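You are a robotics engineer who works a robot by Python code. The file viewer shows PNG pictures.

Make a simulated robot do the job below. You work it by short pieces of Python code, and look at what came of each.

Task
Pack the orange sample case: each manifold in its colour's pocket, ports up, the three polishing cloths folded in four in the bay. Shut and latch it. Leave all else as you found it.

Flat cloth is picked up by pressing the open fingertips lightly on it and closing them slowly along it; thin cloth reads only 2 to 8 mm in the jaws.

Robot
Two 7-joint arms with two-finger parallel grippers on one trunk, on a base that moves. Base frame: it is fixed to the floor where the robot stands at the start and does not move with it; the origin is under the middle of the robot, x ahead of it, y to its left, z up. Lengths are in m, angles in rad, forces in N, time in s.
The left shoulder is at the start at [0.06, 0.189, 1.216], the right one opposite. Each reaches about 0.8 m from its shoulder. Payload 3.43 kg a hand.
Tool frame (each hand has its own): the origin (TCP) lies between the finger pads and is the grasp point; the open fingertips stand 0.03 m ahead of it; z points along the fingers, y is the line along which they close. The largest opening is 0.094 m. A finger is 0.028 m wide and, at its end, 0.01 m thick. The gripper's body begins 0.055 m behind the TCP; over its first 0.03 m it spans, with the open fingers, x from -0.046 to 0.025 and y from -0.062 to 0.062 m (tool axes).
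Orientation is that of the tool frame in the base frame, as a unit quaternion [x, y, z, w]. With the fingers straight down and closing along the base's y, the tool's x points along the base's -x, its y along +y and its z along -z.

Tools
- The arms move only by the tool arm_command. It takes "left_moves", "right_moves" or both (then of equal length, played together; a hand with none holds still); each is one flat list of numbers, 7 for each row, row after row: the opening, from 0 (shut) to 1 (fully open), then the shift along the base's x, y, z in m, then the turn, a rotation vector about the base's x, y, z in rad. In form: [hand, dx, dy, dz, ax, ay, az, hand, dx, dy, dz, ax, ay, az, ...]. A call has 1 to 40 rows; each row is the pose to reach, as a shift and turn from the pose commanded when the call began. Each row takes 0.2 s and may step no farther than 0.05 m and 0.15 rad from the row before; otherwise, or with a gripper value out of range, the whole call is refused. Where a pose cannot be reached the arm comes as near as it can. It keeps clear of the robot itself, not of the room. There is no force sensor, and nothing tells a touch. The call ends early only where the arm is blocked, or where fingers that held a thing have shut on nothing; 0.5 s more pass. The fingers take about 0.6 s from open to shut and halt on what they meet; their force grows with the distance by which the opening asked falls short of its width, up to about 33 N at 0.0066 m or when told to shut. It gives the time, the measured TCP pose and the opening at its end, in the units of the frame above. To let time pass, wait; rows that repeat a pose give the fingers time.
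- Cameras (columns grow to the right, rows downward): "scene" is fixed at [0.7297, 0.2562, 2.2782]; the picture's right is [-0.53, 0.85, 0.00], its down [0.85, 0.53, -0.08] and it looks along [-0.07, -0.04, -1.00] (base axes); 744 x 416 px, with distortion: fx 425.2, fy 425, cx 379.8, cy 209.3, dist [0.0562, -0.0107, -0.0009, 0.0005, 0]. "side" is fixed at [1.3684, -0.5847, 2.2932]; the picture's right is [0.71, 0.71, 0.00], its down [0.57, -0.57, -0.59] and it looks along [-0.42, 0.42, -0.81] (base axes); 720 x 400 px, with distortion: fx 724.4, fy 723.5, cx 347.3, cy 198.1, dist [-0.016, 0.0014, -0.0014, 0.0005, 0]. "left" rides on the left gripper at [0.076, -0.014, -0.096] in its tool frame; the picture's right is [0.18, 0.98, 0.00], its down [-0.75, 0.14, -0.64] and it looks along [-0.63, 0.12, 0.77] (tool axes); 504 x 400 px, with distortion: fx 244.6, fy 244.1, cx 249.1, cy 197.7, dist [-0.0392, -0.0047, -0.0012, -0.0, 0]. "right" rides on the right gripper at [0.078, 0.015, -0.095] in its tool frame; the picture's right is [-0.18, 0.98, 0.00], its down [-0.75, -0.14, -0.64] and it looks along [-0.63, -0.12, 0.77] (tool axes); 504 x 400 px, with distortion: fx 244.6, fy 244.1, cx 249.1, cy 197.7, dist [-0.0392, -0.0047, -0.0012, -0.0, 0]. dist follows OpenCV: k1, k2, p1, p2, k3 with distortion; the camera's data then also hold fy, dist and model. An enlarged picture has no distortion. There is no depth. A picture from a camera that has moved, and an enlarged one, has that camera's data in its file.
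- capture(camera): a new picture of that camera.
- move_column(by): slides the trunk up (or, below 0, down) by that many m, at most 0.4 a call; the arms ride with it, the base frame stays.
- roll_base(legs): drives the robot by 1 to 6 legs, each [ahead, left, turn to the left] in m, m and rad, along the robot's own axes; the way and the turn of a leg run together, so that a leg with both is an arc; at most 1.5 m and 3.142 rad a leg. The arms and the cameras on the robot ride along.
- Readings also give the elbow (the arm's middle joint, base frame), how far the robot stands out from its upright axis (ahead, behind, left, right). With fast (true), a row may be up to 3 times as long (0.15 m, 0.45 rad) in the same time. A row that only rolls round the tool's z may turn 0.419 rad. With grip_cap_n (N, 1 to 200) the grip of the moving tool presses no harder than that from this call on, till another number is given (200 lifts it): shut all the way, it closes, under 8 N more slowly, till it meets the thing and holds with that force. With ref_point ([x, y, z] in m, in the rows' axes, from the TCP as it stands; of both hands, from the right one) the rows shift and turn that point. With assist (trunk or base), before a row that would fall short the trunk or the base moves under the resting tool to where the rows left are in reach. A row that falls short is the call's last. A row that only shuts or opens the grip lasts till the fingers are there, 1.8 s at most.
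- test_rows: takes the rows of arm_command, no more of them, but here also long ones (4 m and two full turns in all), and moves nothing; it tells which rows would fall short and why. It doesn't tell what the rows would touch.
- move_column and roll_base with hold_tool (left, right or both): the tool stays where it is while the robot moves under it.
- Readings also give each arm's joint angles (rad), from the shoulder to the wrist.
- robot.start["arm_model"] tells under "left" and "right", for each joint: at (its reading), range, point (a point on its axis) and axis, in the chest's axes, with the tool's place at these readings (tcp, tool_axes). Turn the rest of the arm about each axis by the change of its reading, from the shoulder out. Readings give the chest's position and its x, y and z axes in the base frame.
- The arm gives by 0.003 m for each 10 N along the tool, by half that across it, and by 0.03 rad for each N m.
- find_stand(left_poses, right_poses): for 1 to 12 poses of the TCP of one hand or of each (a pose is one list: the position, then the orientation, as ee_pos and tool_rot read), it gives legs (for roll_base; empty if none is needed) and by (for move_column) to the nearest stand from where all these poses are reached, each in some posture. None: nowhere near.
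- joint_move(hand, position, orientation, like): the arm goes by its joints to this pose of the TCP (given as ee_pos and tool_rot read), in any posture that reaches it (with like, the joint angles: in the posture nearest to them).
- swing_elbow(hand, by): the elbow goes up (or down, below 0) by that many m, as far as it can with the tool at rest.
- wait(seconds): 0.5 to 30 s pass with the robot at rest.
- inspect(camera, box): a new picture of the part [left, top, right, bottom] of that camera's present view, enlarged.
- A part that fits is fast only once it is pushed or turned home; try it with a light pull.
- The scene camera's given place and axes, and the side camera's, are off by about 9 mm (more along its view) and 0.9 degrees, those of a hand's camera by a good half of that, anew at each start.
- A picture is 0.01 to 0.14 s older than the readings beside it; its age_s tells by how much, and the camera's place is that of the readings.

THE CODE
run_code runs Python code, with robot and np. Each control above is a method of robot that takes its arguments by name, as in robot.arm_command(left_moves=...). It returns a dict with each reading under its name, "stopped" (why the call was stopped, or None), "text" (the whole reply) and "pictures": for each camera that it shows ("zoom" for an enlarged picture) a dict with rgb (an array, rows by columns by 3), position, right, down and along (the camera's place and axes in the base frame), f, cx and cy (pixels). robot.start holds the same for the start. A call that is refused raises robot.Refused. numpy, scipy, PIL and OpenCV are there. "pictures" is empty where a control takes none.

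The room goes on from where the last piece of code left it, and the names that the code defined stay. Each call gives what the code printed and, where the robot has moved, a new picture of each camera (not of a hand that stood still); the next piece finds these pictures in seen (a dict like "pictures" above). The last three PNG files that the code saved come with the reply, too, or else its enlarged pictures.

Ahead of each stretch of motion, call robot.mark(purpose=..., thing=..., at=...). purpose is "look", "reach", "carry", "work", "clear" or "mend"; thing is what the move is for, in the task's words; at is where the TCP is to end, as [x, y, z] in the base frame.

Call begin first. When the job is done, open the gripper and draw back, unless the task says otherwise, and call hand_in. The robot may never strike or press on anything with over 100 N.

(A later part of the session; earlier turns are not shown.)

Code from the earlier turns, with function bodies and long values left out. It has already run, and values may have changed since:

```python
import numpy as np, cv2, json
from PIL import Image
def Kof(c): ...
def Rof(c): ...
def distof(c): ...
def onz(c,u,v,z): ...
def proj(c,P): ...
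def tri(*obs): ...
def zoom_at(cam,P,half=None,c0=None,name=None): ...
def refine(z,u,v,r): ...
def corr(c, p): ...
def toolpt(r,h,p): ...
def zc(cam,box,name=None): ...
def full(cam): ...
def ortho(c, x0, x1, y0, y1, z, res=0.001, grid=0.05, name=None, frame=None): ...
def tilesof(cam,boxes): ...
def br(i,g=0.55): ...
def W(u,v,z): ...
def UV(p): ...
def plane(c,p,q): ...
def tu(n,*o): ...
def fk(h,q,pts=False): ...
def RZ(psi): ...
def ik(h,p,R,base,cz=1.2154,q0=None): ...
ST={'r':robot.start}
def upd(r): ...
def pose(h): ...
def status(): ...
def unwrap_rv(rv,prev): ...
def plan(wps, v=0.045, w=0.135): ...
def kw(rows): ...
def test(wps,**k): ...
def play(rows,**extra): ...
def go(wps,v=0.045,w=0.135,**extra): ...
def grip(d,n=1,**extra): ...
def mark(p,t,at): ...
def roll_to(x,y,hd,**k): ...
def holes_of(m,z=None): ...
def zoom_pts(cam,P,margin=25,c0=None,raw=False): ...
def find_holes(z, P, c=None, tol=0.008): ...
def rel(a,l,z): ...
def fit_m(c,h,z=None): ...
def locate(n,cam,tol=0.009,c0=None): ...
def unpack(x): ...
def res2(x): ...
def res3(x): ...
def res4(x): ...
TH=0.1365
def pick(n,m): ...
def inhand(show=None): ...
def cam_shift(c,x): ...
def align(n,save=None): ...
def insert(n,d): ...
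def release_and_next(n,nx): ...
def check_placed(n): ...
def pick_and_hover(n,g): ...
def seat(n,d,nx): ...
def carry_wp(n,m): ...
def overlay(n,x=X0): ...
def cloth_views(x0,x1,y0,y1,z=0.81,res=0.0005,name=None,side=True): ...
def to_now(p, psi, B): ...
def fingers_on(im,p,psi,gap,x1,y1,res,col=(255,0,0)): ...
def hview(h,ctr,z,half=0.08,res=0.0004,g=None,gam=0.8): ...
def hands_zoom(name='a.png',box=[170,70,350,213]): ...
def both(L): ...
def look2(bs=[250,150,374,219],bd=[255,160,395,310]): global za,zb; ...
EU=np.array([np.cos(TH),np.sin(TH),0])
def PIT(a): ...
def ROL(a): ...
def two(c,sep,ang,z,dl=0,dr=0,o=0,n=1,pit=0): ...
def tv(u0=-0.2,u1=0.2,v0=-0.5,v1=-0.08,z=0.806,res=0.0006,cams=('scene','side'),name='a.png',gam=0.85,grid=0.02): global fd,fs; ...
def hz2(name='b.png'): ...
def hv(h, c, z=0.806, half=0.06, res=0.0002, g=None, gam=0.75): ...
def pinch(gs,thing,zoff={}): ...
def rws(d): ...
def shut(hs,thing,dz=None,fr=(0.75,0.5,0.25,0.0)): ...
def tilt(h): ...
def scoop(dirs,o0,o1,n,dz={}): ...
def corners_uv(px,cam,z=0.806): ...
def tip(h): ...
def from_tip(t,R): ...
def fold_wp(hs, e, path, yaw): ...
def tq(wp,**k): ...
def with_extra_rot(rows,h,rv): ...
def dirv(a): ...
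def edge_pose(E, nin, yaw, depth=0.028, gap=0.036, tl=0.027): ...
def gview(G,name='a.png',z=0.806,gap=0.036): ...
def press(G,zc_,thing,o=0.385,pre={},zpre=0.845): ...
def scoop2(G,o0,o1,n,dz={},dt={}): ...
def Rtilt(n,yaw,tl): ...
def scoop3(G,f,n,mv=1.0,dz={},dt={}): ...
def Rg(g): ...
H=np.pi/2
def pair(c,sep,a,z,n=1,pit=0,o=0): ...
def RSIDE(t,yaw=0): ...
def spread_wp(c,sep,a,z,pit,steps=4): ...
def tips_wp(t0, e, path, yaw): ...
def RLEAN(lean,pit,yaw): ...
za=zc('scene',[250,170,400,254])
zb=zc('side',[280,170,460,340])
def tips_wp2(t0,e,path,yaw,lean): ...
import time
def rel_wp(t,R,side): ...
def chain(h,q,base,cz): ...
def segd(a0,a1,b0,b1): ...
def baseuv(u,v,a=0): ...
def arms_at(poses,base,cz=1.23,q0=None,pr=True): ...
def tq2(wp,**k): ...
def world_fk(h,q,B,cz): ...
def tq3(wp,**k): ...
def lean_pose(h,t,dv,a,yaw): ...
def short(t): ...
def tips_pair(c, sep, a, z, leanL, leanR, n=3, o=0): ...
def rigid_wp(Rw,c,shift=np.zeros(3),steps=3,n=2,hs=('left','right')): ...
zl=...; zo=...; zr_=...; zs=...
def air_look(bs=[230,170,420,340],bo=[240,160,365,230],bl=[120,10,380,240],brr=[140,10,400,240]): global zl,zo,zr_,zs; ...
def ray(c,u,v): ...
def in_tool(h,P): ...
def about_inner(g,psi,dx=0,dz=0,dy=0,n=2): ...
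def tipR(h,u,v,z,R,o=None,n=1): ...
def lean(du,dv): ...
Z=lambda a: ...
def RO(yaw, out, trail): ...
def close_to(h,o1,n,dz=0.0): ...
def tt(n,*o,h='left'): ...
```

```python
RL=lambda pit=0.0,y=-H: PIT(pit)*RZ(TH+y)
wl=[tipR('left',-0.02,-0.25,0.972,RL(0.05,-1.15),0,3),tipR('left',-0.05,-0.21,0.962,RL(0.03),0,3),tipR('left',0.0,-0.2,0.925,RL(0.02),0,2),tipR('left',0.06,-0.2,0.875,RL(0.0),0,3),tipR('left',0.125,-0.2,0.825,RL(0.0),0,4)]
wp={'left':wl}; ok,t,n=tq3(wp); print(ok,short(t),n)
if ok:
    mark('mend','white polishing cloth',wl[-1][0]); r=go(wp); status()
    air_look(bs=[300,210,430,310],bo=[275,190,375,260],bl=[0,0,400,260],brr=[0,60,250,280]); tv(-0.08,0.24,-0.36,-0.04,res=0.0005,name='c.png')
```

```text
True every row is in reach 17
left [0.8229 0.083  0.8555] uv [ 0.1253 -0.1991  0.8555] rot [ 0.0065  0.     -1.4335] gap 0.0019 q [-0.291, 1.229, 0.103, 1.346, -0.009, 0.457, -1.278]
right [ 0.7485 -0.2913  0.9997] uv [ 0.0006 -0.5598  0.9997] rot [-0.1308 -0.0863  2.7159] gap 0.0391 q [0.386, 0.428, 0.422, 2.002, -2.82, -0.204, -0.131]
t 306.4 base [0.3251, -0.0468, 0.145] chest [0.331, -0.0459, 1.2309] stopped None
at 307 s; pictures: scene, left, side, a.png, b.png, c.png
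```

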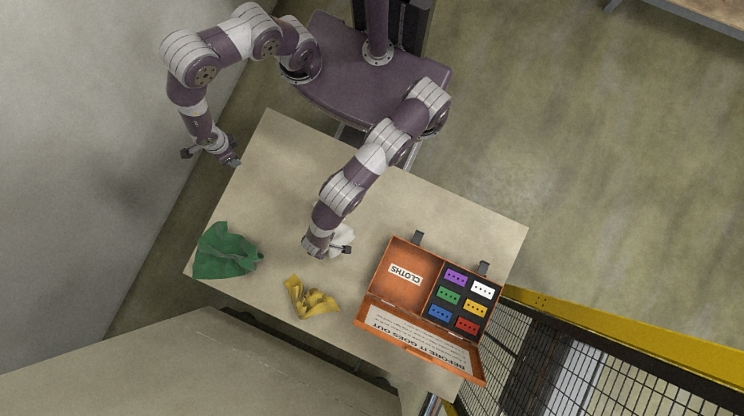

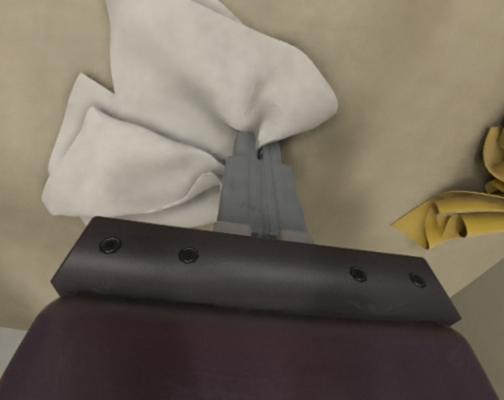

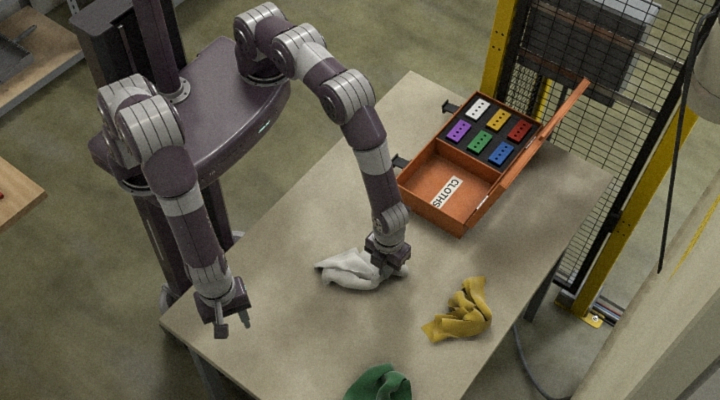

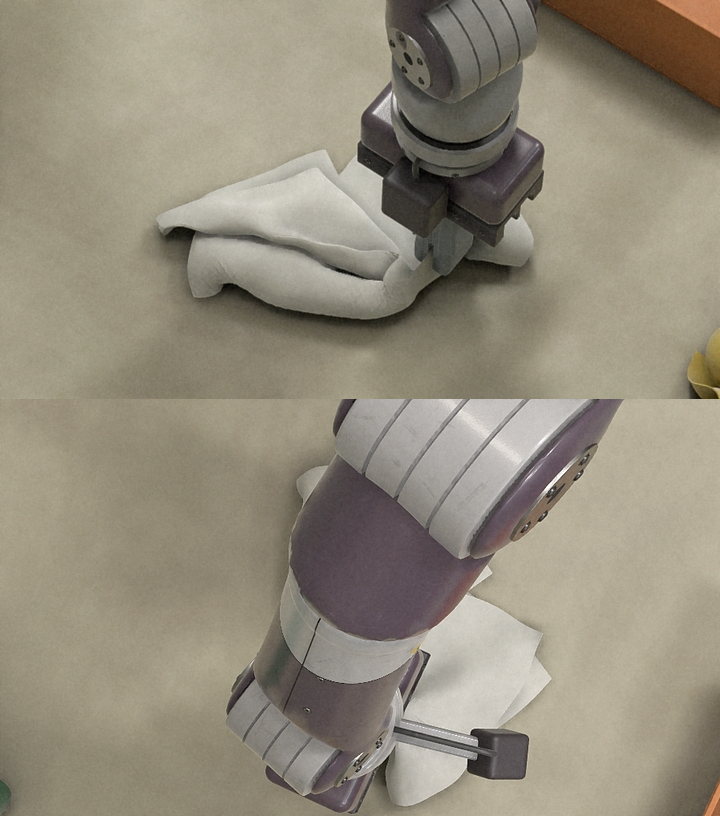

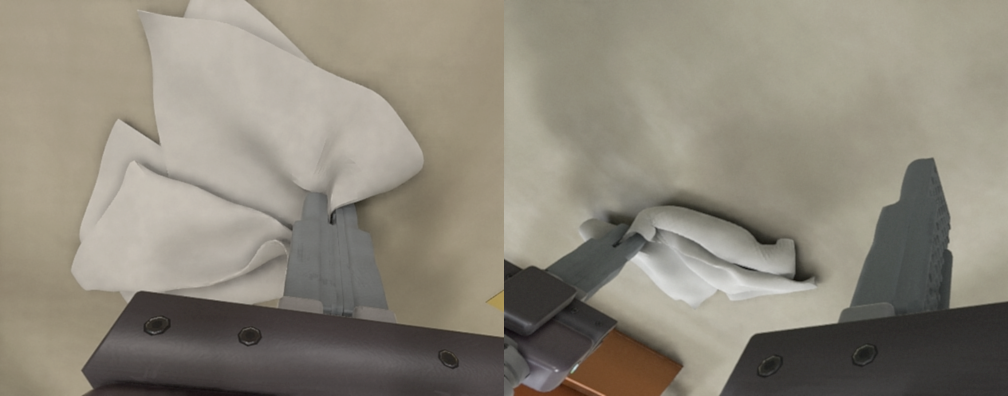

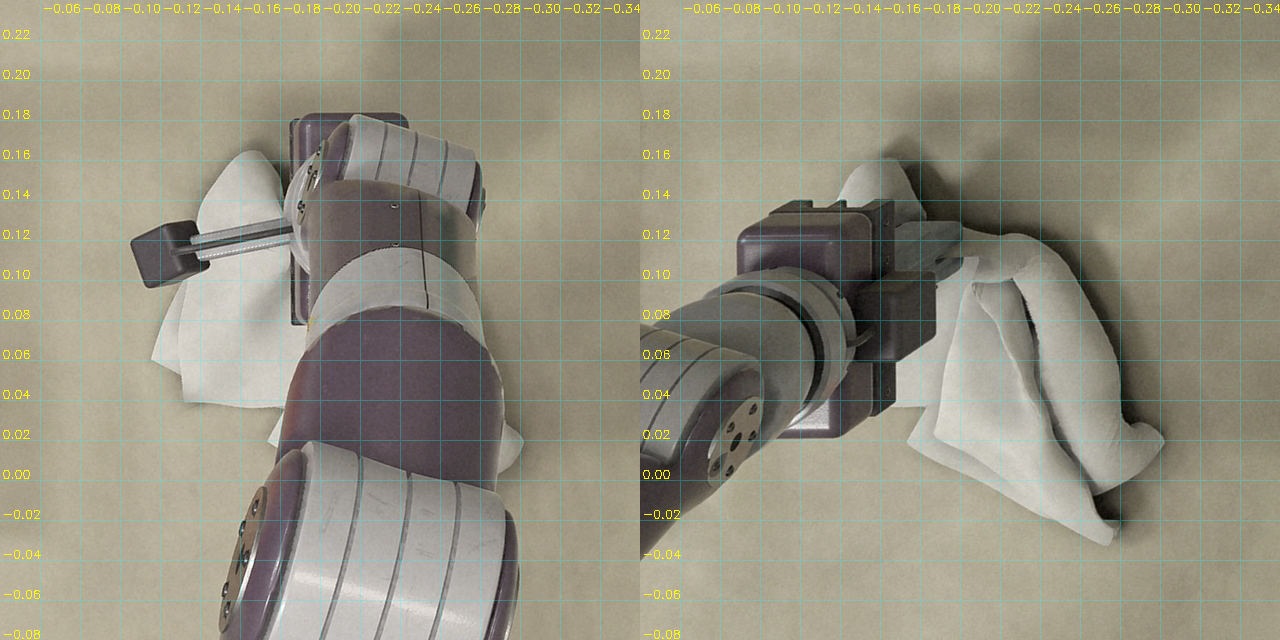

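```python
p,R=pose('left')
wl=[(p+[0,0,0.002],R,0.3,2),(p+[0,0,0.05],R,0.42,2),(W(0.1,-0.05,0.985),PIT(0.08)*RZ(TH-H),0.45,4)]
wp={'left':wl}; ok,t,n=tq3(wp); print(ok,short(t),n)
mark('clear','white polishing cloth',wl[-1][0]); r=go(wp)
mark('mend','white polishing cloth',pose('right')[0]-0.06*EU); roll_to(*baseuv(-0.445,-0.26,0.0)); status()
tv(-0.08,0.24,-0.36,-0.04,res=0.0005,name='c.png'); look2([270,180,370,260],[300,220,430,310])
```

```text
True every row is in reach 10
[-0.05943984089772518, 0.00023881859629621132, -0.00849999999999998] None
left [0.7211 0.2146 0.9841] uv [ 0.0423 -0.0549  0.9841] rot [ 0.0612 -0.059  -1.444 ] gap 0.042 q [0.042, 0.745, 0.175, 1.758, 0.021, 0.384, -1.642]
right [ 0.6867 -0.3035  0.9997] uv [-0.0623 -0.5635  0.9997] rot [-0.1304 -0.086   2.7057] gap 0.0391 q [0.386, 0.431, 0.421, 2.0, -2.824, -0.206, -0.126]
t 311.0 base [0.2688, -0.0556, 0.137] chest [0.2711, -0.0544, 1.2307] stopped None
at 311 s; pictures: scene, right, left, side, c.png, a.png
```

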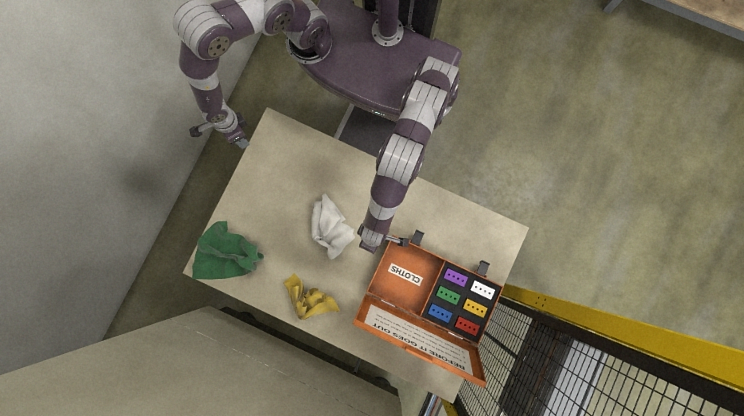

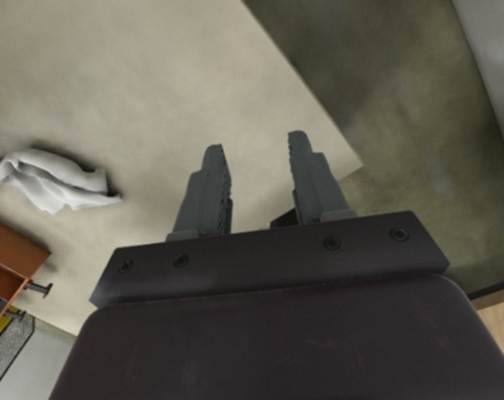

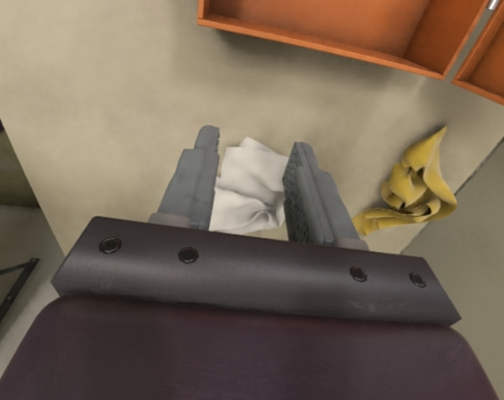

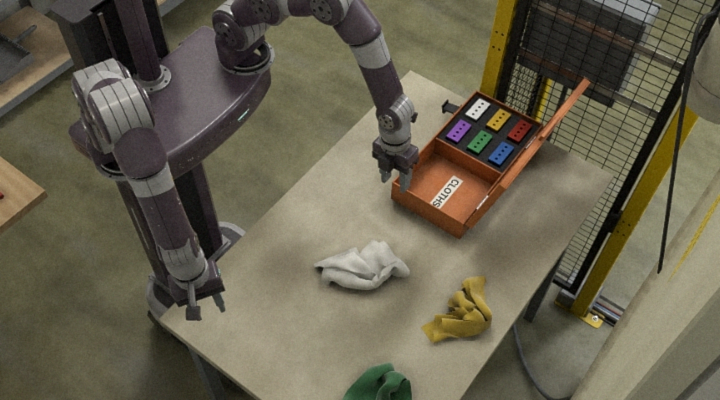

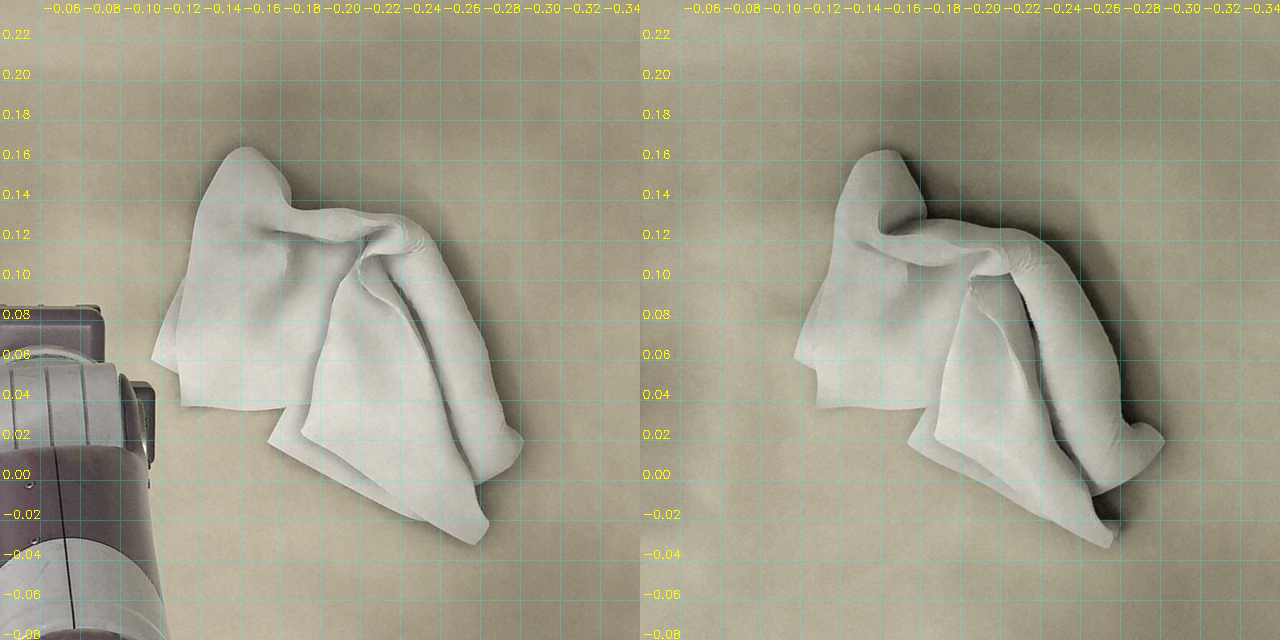

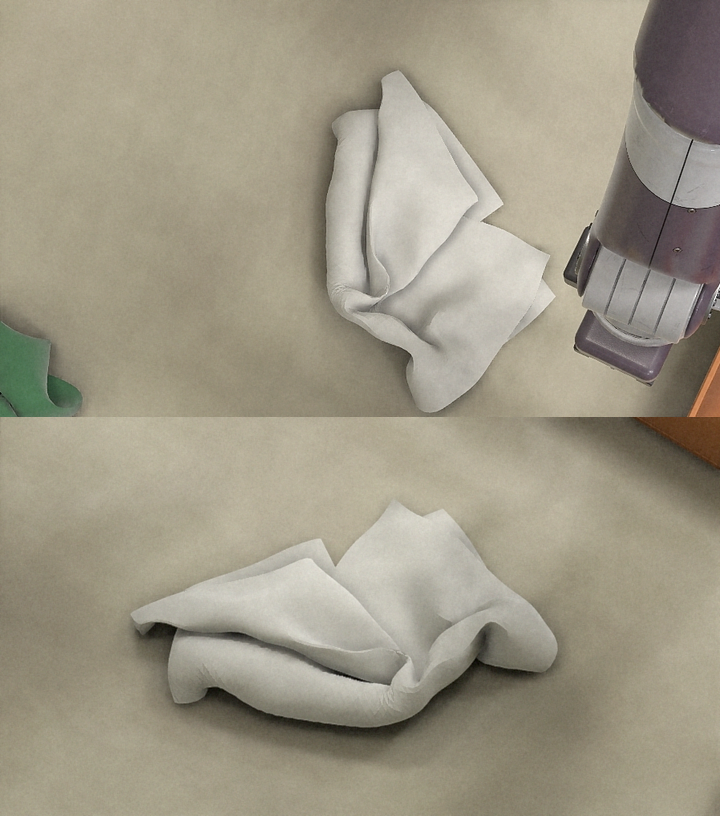

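```python
tu('T',(za,550,254),(zb,393,501-417)); tu('L',(za,555,295),(zb,443,510-417)); tu('tri top',(za,478,200),(zb,308,558-417)); tu('tri low',(za,503,207),(zb,320,539-417)); tu('tip',(za,397,71),(zb,132,613-417))
B=ST['r']['robot x, y, heading']; cz=ST['r']['chest position'][2]
pj=W(0.02,-0.27,0.96); Rj=PIT(0.03)*RZ(TH+0.3)
q,e=ik('right',pj,Rj,B,cz,[-0.4,0.8,0.2,1.7,0,0.4,0.3]); print(np.round(q,2),e)
mark('mend','white polishing cloth',pj)
r=upd(robot.joint_move(hand='right',position=[float(x) for x in pj],orientation=[float(x) for x in Rj.as_quat()],like=[float(x) for x in q])); status()
wp={'left':[(W(0.04,0.04,0.99),PIT(0.08)*RZ(TH-0.6),0.43,5)],'right':[(W(0.046,-0.145,0.885),PIT(0.012)*RZ(TH),0.43,5)]}
ok,t,n=tq3(wp); print(ok,short(t),n)
if ok:
    mark('reach','white polishing cloth',wp['right'][0][0]); go(wp); status()
    Image.fromarray(hv('right',(0.05,-0.15),z=0.806,half=0.06,res=0.00016)).save('b.png')
    zr_=zc('right',[150,60,370,235]); Image.fromarray(br(zr_['rgb'],0.8)).save('a.png')
```

```text
T [ 0.0368 -0.1302  0.8075] [0.0003, 0.0003]
L [ 0.0604 -0.1156  0.8025] [0.0005, 0.0005]
tri top [ 0.0238 -0.1896  0.8108] [0.0007, 0.0007]
tri low [ 0.0204 -0.1732  0.8061] [0.0012, 0.0012]
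tip [-0.0308 -0.276   0.8122] [0.0, 0.0]
[-0.43  0.87  0.16  1.6  -0.03  0.48  0.15] 5.86617738791884e-07
left [0.7206 0.2155 0.9847] uv [ 0.042  -0.0539  0.9847] rot [ 0.0612 -0.059  -1.444 ] gap 0.042 q [0.042, 0.735, 0.188, 1.756, 0.021, 0.382, -1.642]
right [ 0.7288 -0.0013  0.9603] uv [ 0.0206 -0.2698  0.9603] rot [-0.002  -0.0302  0.4356] gap 0.0391 q [-0.422, 0.876, 0.124, 1.653, -0.028, 0.459, 0.148]
t 314.9 base [0.2689, -0.0555, 0.137] chest [0.2714, -0.053, 1.2302] stopped None
True every row is in reach 8
left [0.706  0.3065 0.99  ] uv [0.0399 0.0382 0.99  ] rot [ 0.0323 -0.0767 -0.462 ] gap 0.042 q [0.26, 0.742, 0.182, 1.71, 0.045, 0.426, -0.901]
right [0.7363 0.1257 0.8848] uv [ 0.0453 -0.145   0.8848] rot [ 0.     -0.012   0.1361] gap 0.0391 q [-0.62, 1.326, 0.003, 1.1, -0.012, 0.702, 0.63]
t 317.8 base [0.2689, -0.0555, 0.137] chest [0.2712, -0.0519, 1.2302] stopped None
at 318 s; pictures: scene, right, left, side, b.png, a.png
```

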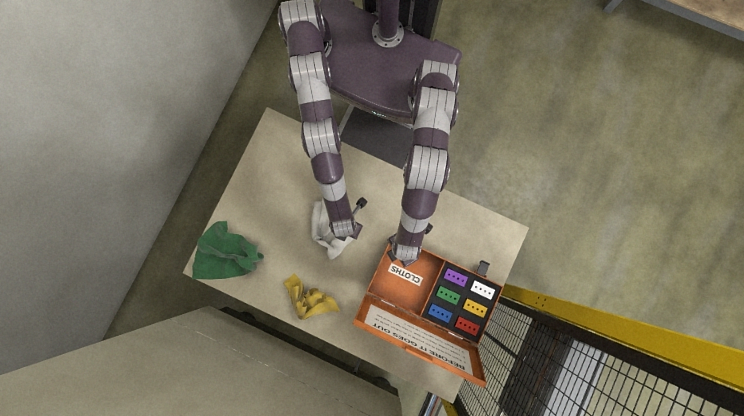

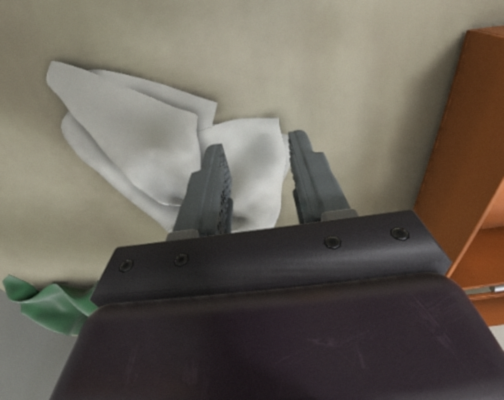

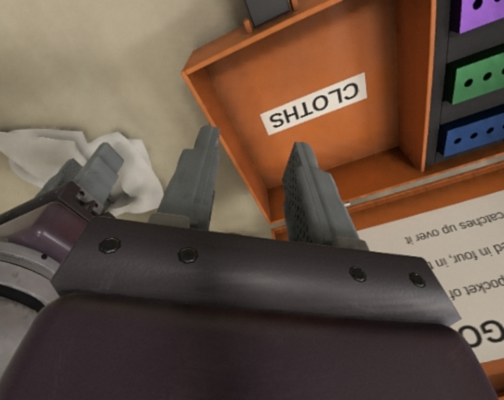

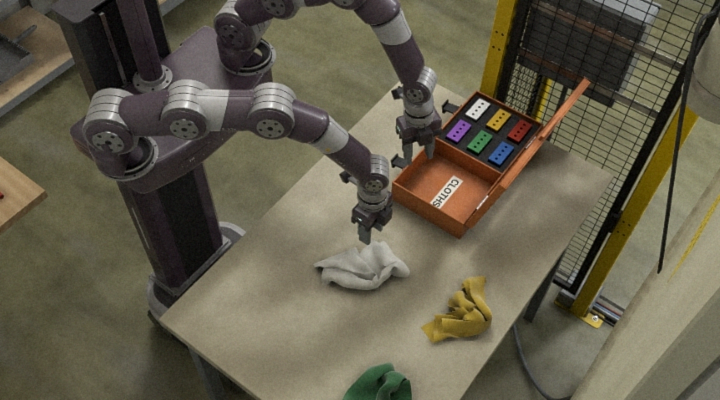

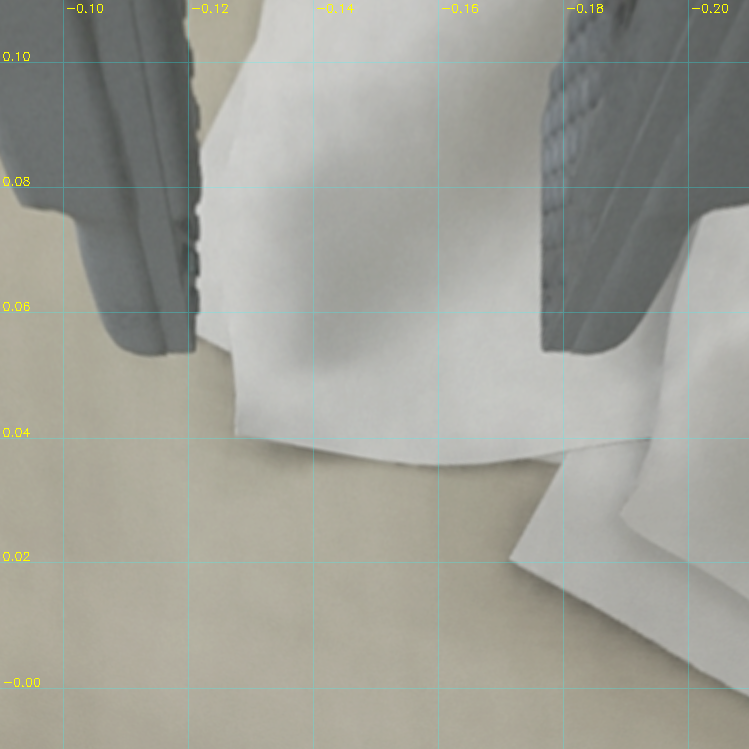

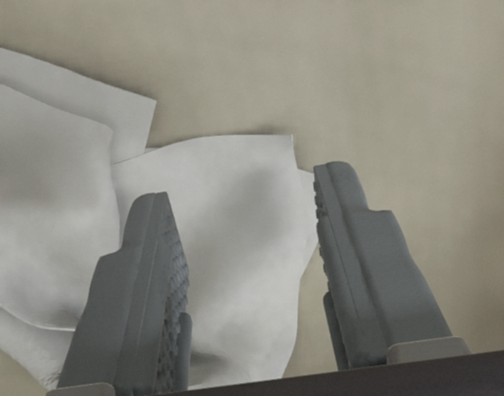

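```python
G={'right':(W(0.047,-0.1425,0),PIT(0.01)*Rtilt(dirv(-H),0,0.012),dirv(-H))}
zc_=0.8335
wp={'right':[([*G['right'][0][:2],0.846],G['right'][1],0.44,1),([*G['right'][0][:2],zc_],G['right'][1],0.44,2)]}
mark('reach','white polishing cloth',wp['right'][-1][0]); r=go(wp); print('lag',r['right_ee_pos'][2]-zc_,tilt('right'),r['stopped'])
a=zc('right',[170,80,350,223])['rgb']; b=zc('left',[20,110,180,237])['rgb']
Image.fromarray(br(np.hstack([a,b]),0.8)).save('a.png')
```

```text
lag 0.0022999999999999687 [ 0.0133 -0.0109] None
at 319 s; pictures: scene, right, side, a.png
```

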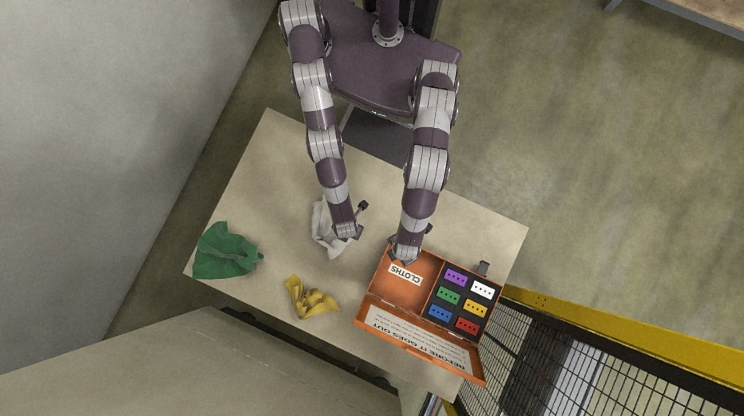

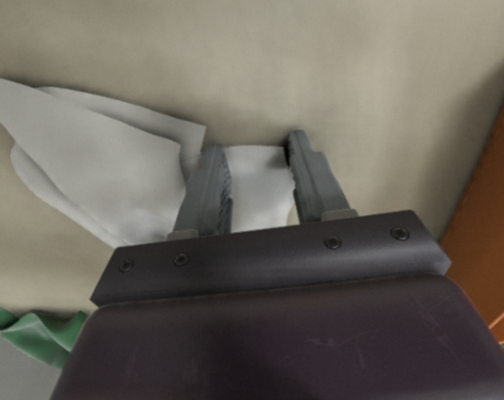

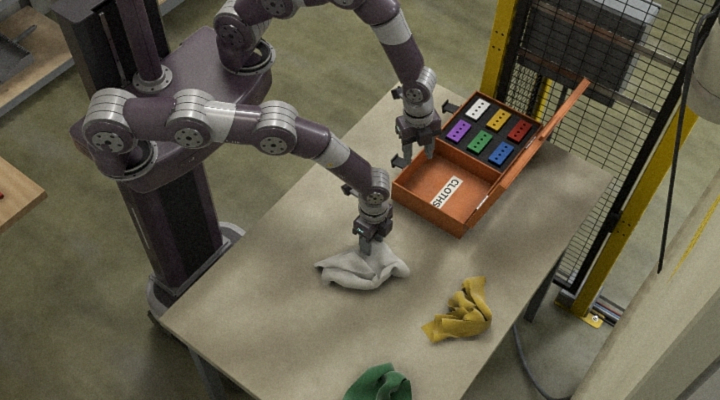

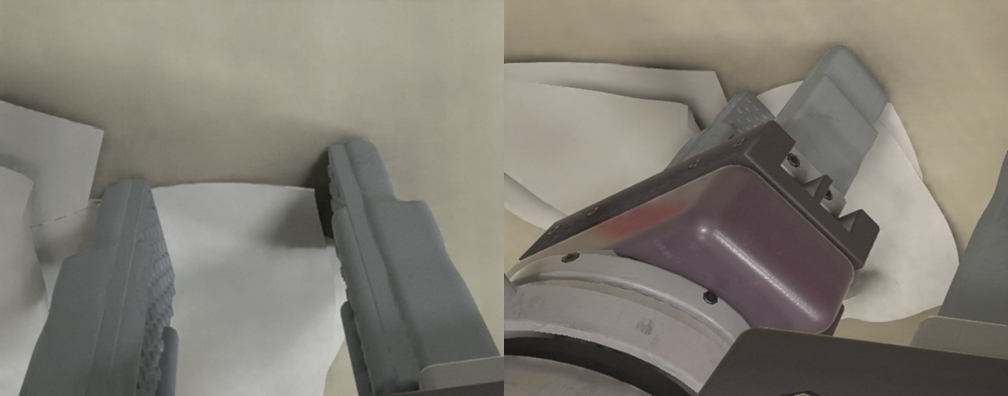

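```python
r=scoop3(G,0.4,4)
a=zc('right',[170,80,350,223])['rgb']; b=zc('left',[20,110,180,237])['rgb']
Image.fromarray(br(np.hstack([a,b]),0.8)).save('a.png')
```

```text
gaps {'right': 0.0153} z {'right': 0.8359} 320.2
at 320 s; pictures: scene, right, side, a.png
```

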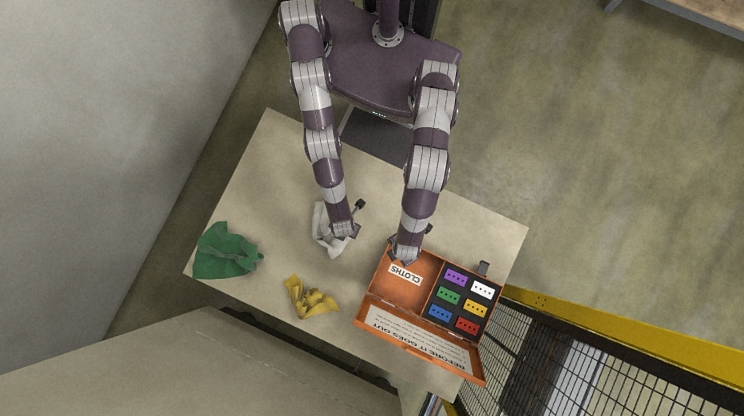

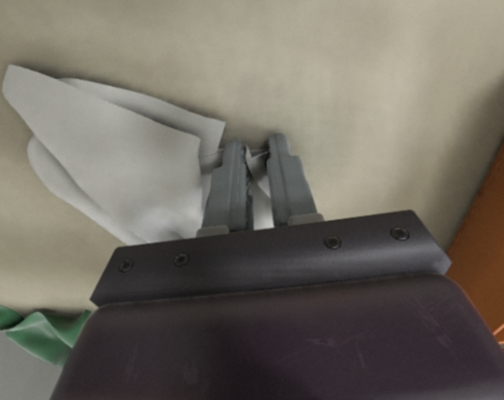

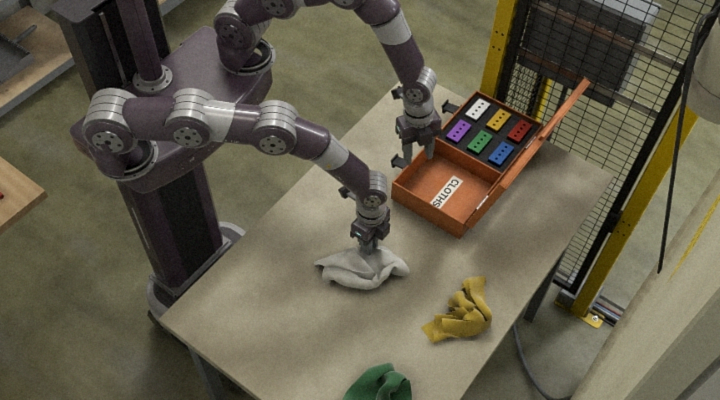

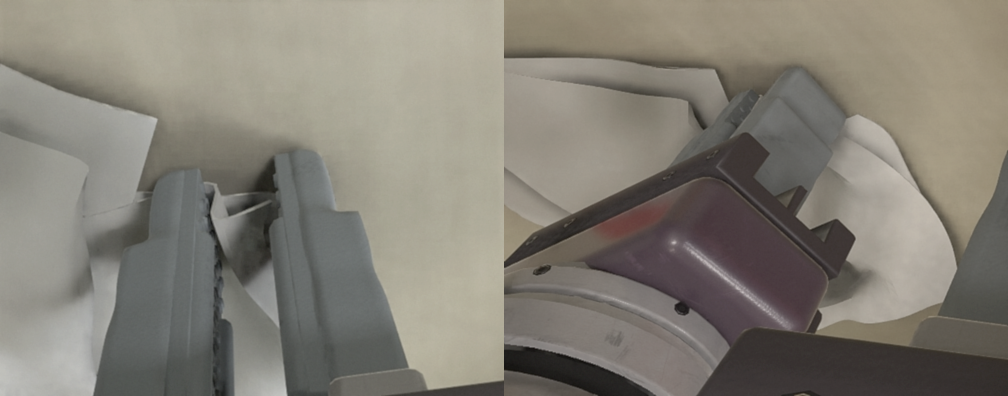

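```python
r=scoop3(G,0.0,3); r=grip({'right':0}); print(r['right_finger_gap'])
if r['right_finger_gap']>0.0012:
    wr=[tipR('right',0.048,-0.175,0.85,PIT(0.02)*RZ(TH+0.1),0,3),tipR('right',0.055,-0.215,0.885,PIT(0.03)*RZ(TH+0.4),0,3)]
    mark('carry','white polishing cloth',wr[-1][0]); go({'right':wr}); status()
air_look(bs=[300,210,430,310],bo=[275,180,375,260],bl=[0,80,200,260],brr=[100,20,400,260])
```

```text
gaps {'right': 0.0021} z {'right': 0.8357} 321.0
0.0021
left [0.7057 0.307  0.9896] uv [0.0396 0.0387 0.9896] rot [ 0.0303 -0.0767 -0.462 ] gap 0.042 q [0.262, 0.744, 0.183, 1.71, 0.047, 0.424, -0.904]
right [0.7545 0.0565 0.9128] uv [ 0.0539 -0.2161  0.9128] rot [ 0.002  -0.0243  0.5302] gap 0.0021 q [-0.492, 1.121, 0.098, 1.318, -0.014, 0.578, 0.11]
t 323.1 base [0.2689, -0.0555, 0.137] chest [0.2715, -0.0522, 1.2302] stopped None
at 323 s; pictures: scene, right, side, a.png, b.png
```

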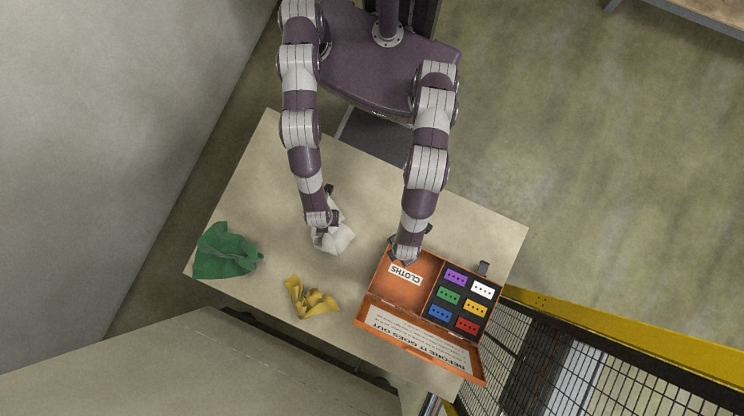

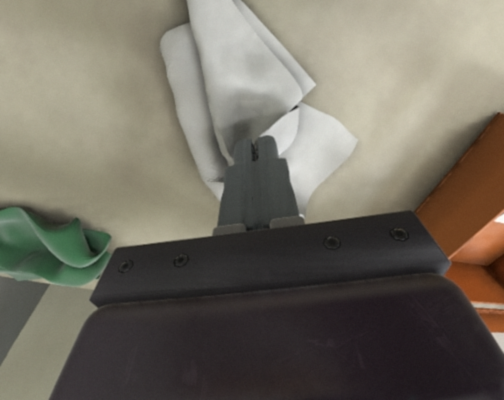

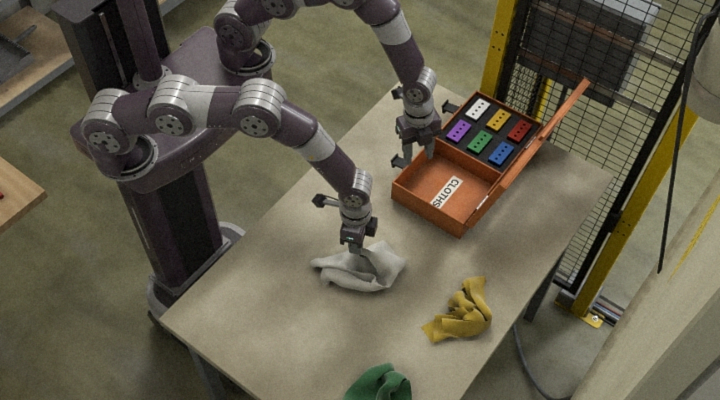

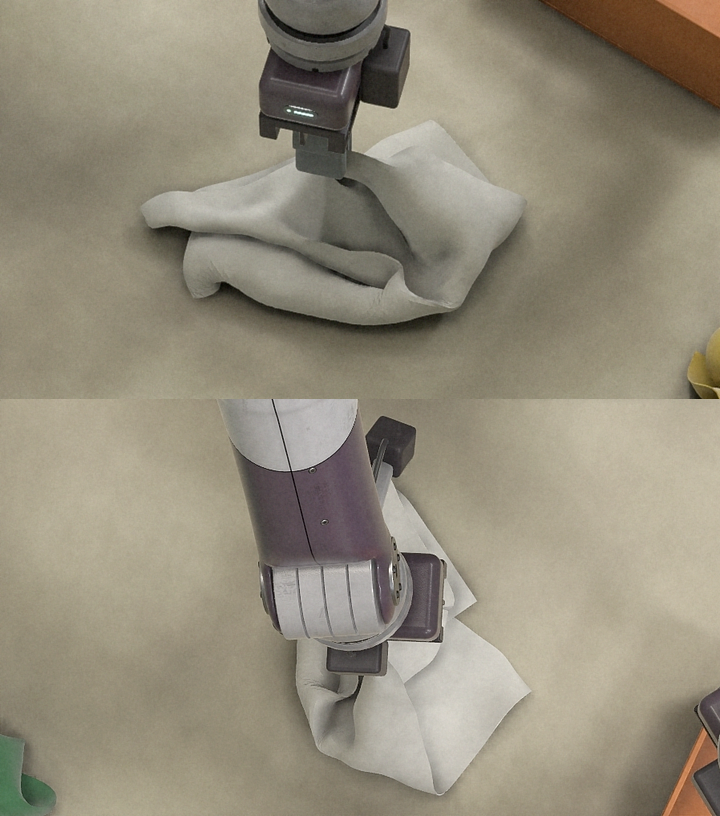

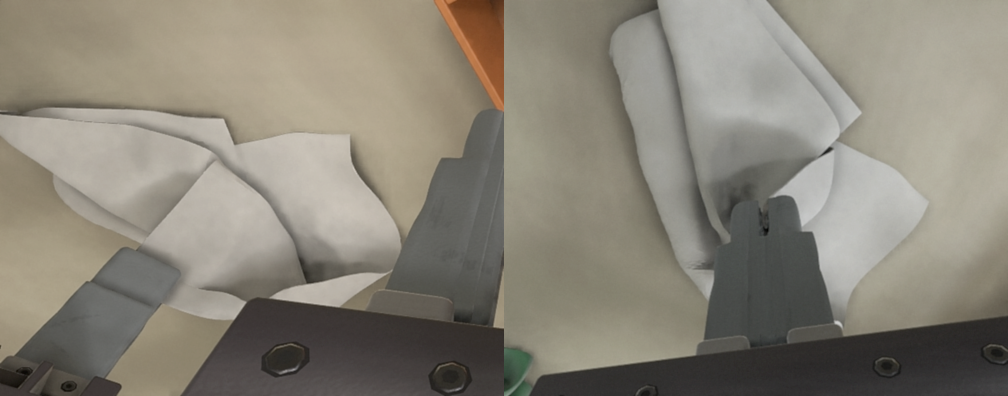

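```python
wr=[tipR('right',0.075,-0.30,0.895,PIT(0.03)*RZ(TH+1.0),0,5),tipR('right',0.075,-0.305,0.895,PIT(0.03)*RZ(TH+1.1),0,2)]
wl=[(W(0.055,-0.08,0.94),PIT(0.04)*RZ(TH-0.15),0.44,5),(W(0.068,-0.13,0.885),PIT(0.012)*RZ(TH-0.1),0.44,2)]
wp={'left':wl,'right':wr}; ok,t,n=tq3(wp); print(ok,short(t),n)
if ok:
    mark('reach','white polishing cloth',wl[-1][0]); go(wp); status()
    Image.fromarray(hv('left',(0.08,-0.15),z=0.805,half=0.07,res=0.0002)).save('b.png')
    tv(-0.08,0.24,-0.38,-0.04,res=0.0005,name='c.png')
```

```text
True every row is in reach 8
left [0.7575 0.1437 0.885 ] uv [ 0.0687 -0.1301  0.885 ] rot [ 0.002 -0.008  0.038] gap 0.042 q [-0.133, 1.075, 0.194, 1.422, -0.005, 0.44, 0.04]
right [ 0.7873 -0.0298  0.925 ] uv [ 0.0747 -0.306   0.925 ] rot [-0.0171 -0.0277  1.2397] gap 0.0021 q [-0.309, 1.033, 0.136, 1.41, -0.023, 0.531, -0.777]
t 325.7 base [0.2689, -0.0555, 0.137] chest [0.272, -0.0536, 1.2303] stopped None
at 326 s; pictures: scene, right, left, side, b.png, c.png
```

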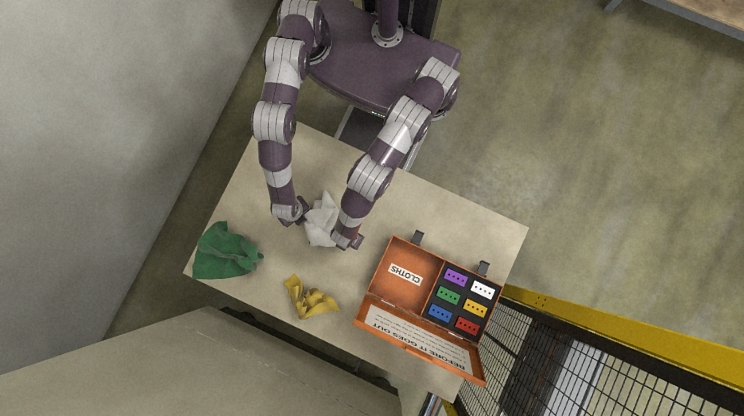

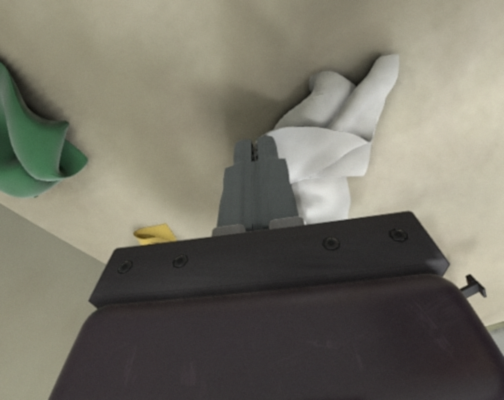

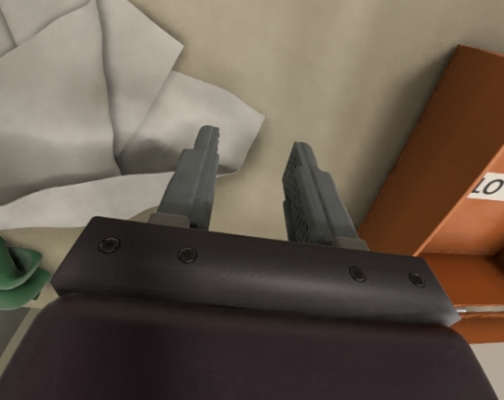

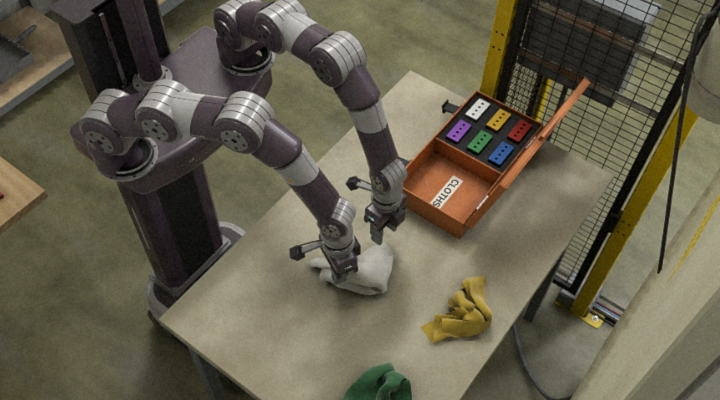

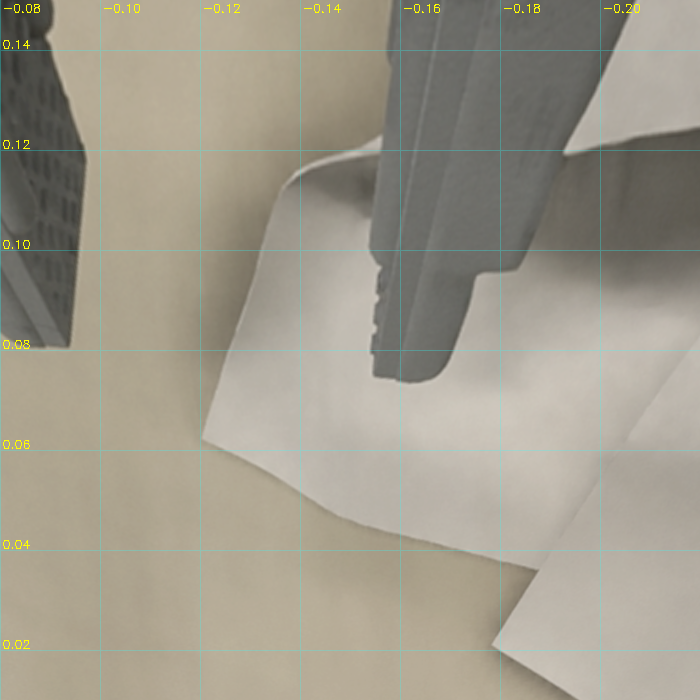

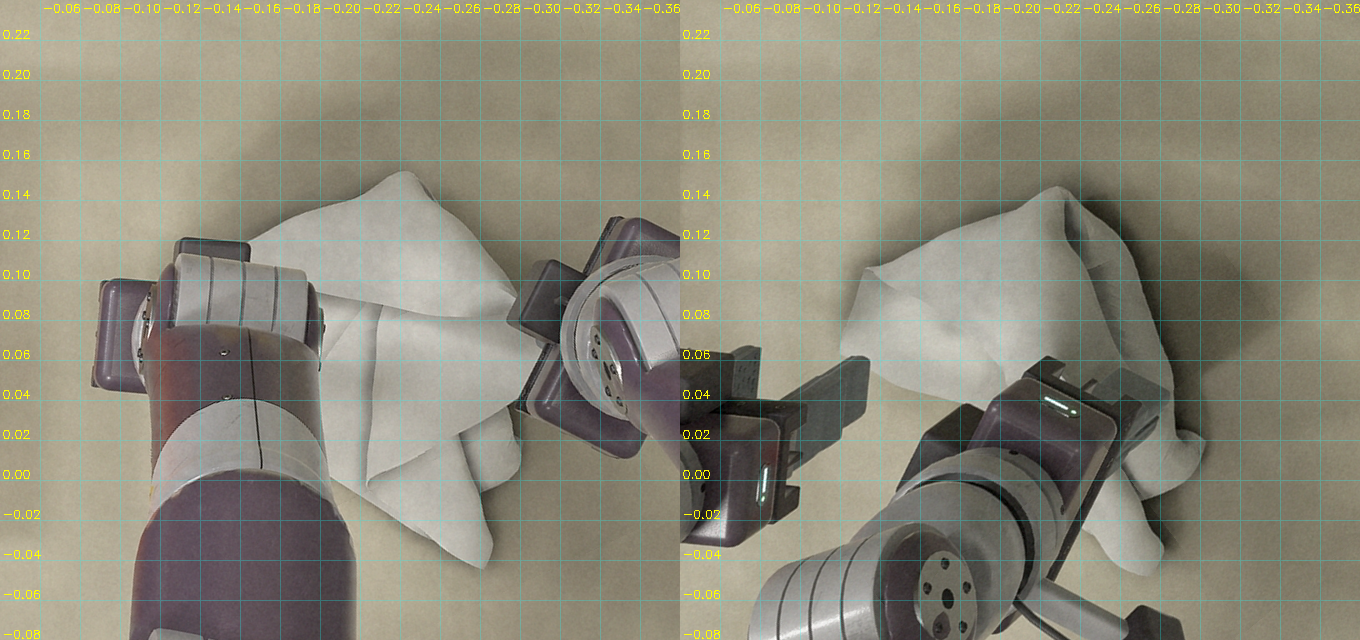

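```python
p,R,n=edge_pose((0.0745,-0.1243),-1.865,-0.295,depth=0.035,gap=0.041,tl=0.02); G={'left':(p,PIT(0.01)*R,n)}
zc_=0.8326
wp={'left':[([*p[:2],0.846],G['left'][1],0.44,1),([*p[:2],zc_],G['left'][1],0.44,2)]}
mark('reach','white polishing cloth',wp['left'][-1][0]); r=go(wp); lag=r['left_ee_pos'][2]-zc_; print('lag',lag,tilt('left'),r['stopped'])
if 0.001<lag<0.004 and not r['stopped']:
    r=scoop3(G,0.4,4)
a=zc('left',[170,80,350,223])['rgb']; Image.fromarray(br(a,0.8)).save('a.png')
```

```text
lag 0.0026000000000000467 [ 0.0089 -0.0245] None
gaps {'left': 0.0154} z {'left': 0.8353} 328.1
at 328 s; pictures: scene, left, side, a.png
```

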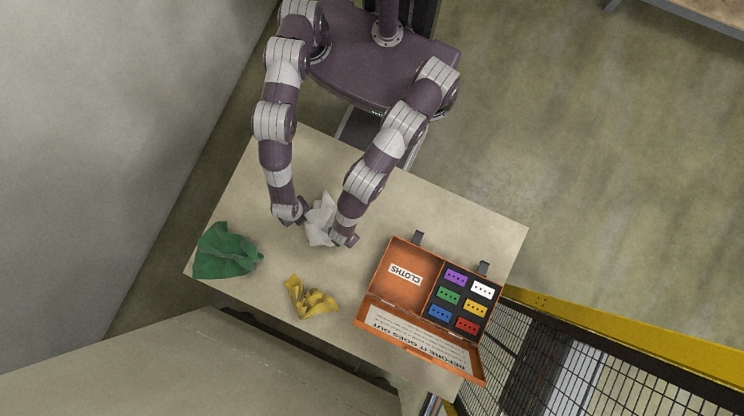

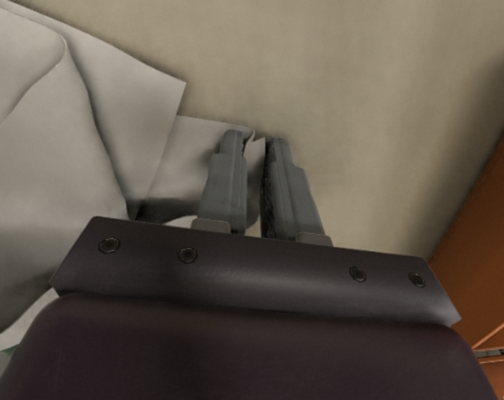

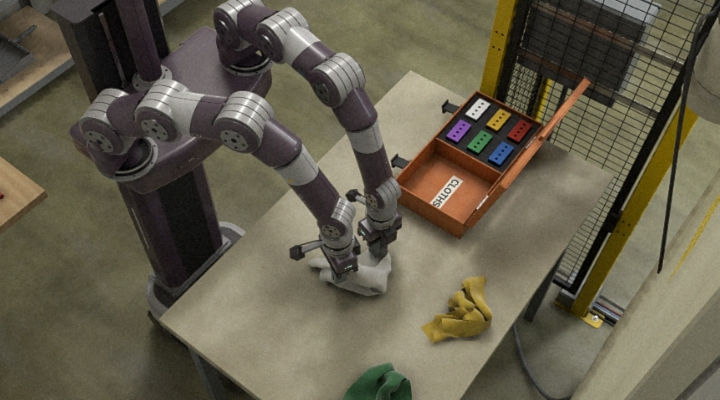

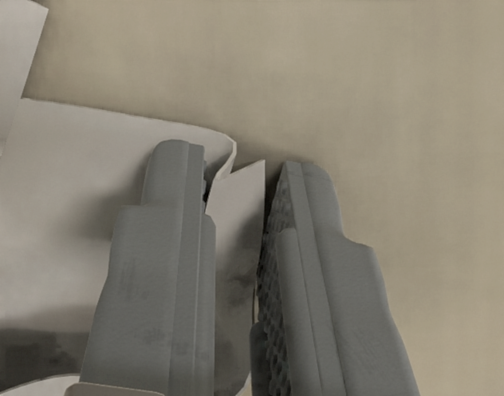

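```python
r=scoop3(G,0.0,3); r=grip({'left':0}); print(r['left_finger_gap'])
def tp(c,sep,a,z,pit=0.1,out=0.0,n=3,o=0,dzl=0.0,dyl=0,dyr=0,fw=0.0):
    # tips' midpoint c, hand line angle a; pit: lean along +u; fw: lean along dirv(a); out: tips lean apart
    e=np.array([-np.sin(a),np.cos(a)]); f=np.array([np.cos(a),np.sin(a)]); res=[]
    for s,y,dz in ((1,-H+dyl,dzl),(-1,H+dyr,0)):
        ou=out[0 if s>0 else 1] if np.ndim(out) else out; pt=pit[0 if s>0 else 1] if np.ndim(pit) else pit
        t=np.array(c)+s*e*sep/2; l=np.array([pt,0])+s*ou*e+fw*f; R=lean(*l)*RZ(TH+a+y); res.append((from_tip(W(t[0],t[1],z+dz),R),R,o,n))
    return tuple(res)
if r['left_finger_gap']>0.0012:
    L=[tp((0.062,-0.225),0.165,0.08,0.91,0.03,n=4,dzl=-0.02,dyl=0.85,dyr=-0.3),tp((0.03,-0.245),0.19,0.35,1.01,0.08,n=4,dyl=0.25),tp((0.0,-0.27),0.22,0.62,1.09,(0.1,0.2),n=3),tp((0.0,-0.27),0.242,0.7,1.105,(0.1,0.22),out=0.08,n=3)]
    wp=both(L); ok,t,n=tq3(wp); print(ok,short(t),n)
    if ok:
        mark('carry','white polishing cloth',wp['left'][-1][0]); go(wp); time.sleep(1.0); status()
        air_look(bs=[230,140,420,340],bo=[235,150,385,240],bl=[100,0,400,240],brr=[100,0,400,240])
```

```text
gaps {'left': 0.0025} z {'left': 0.8354} 329.0
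0.0025
True every row is in reach 15
left [0.6175 0.0743 1.1322] uv [-0.0794 -0.1798  1.1322] rot [ 0.0797 -0.0082 -0.7279] gap 0.0024 q [-0.396, 0.176, 0.185, 2.086, -0.122, 0.681, -0.375]
right [ 0.7903 -0.0846  1.1337] uv [ 0.0702 -0.3607  1.1337] rot [-0.3407 -0.1058  2.3851] gap 0.0021 q [-0.246, 0.461, 0.099, 1.752, -0.218, 0.588, -1.854]
t 332.8 base [0.2689, -0.0555, 0.137] chest [0.2709, -0.054, 1.2302] stopped None
at 334 s; pictures: scene, right, left, side, a.png, b.png
```

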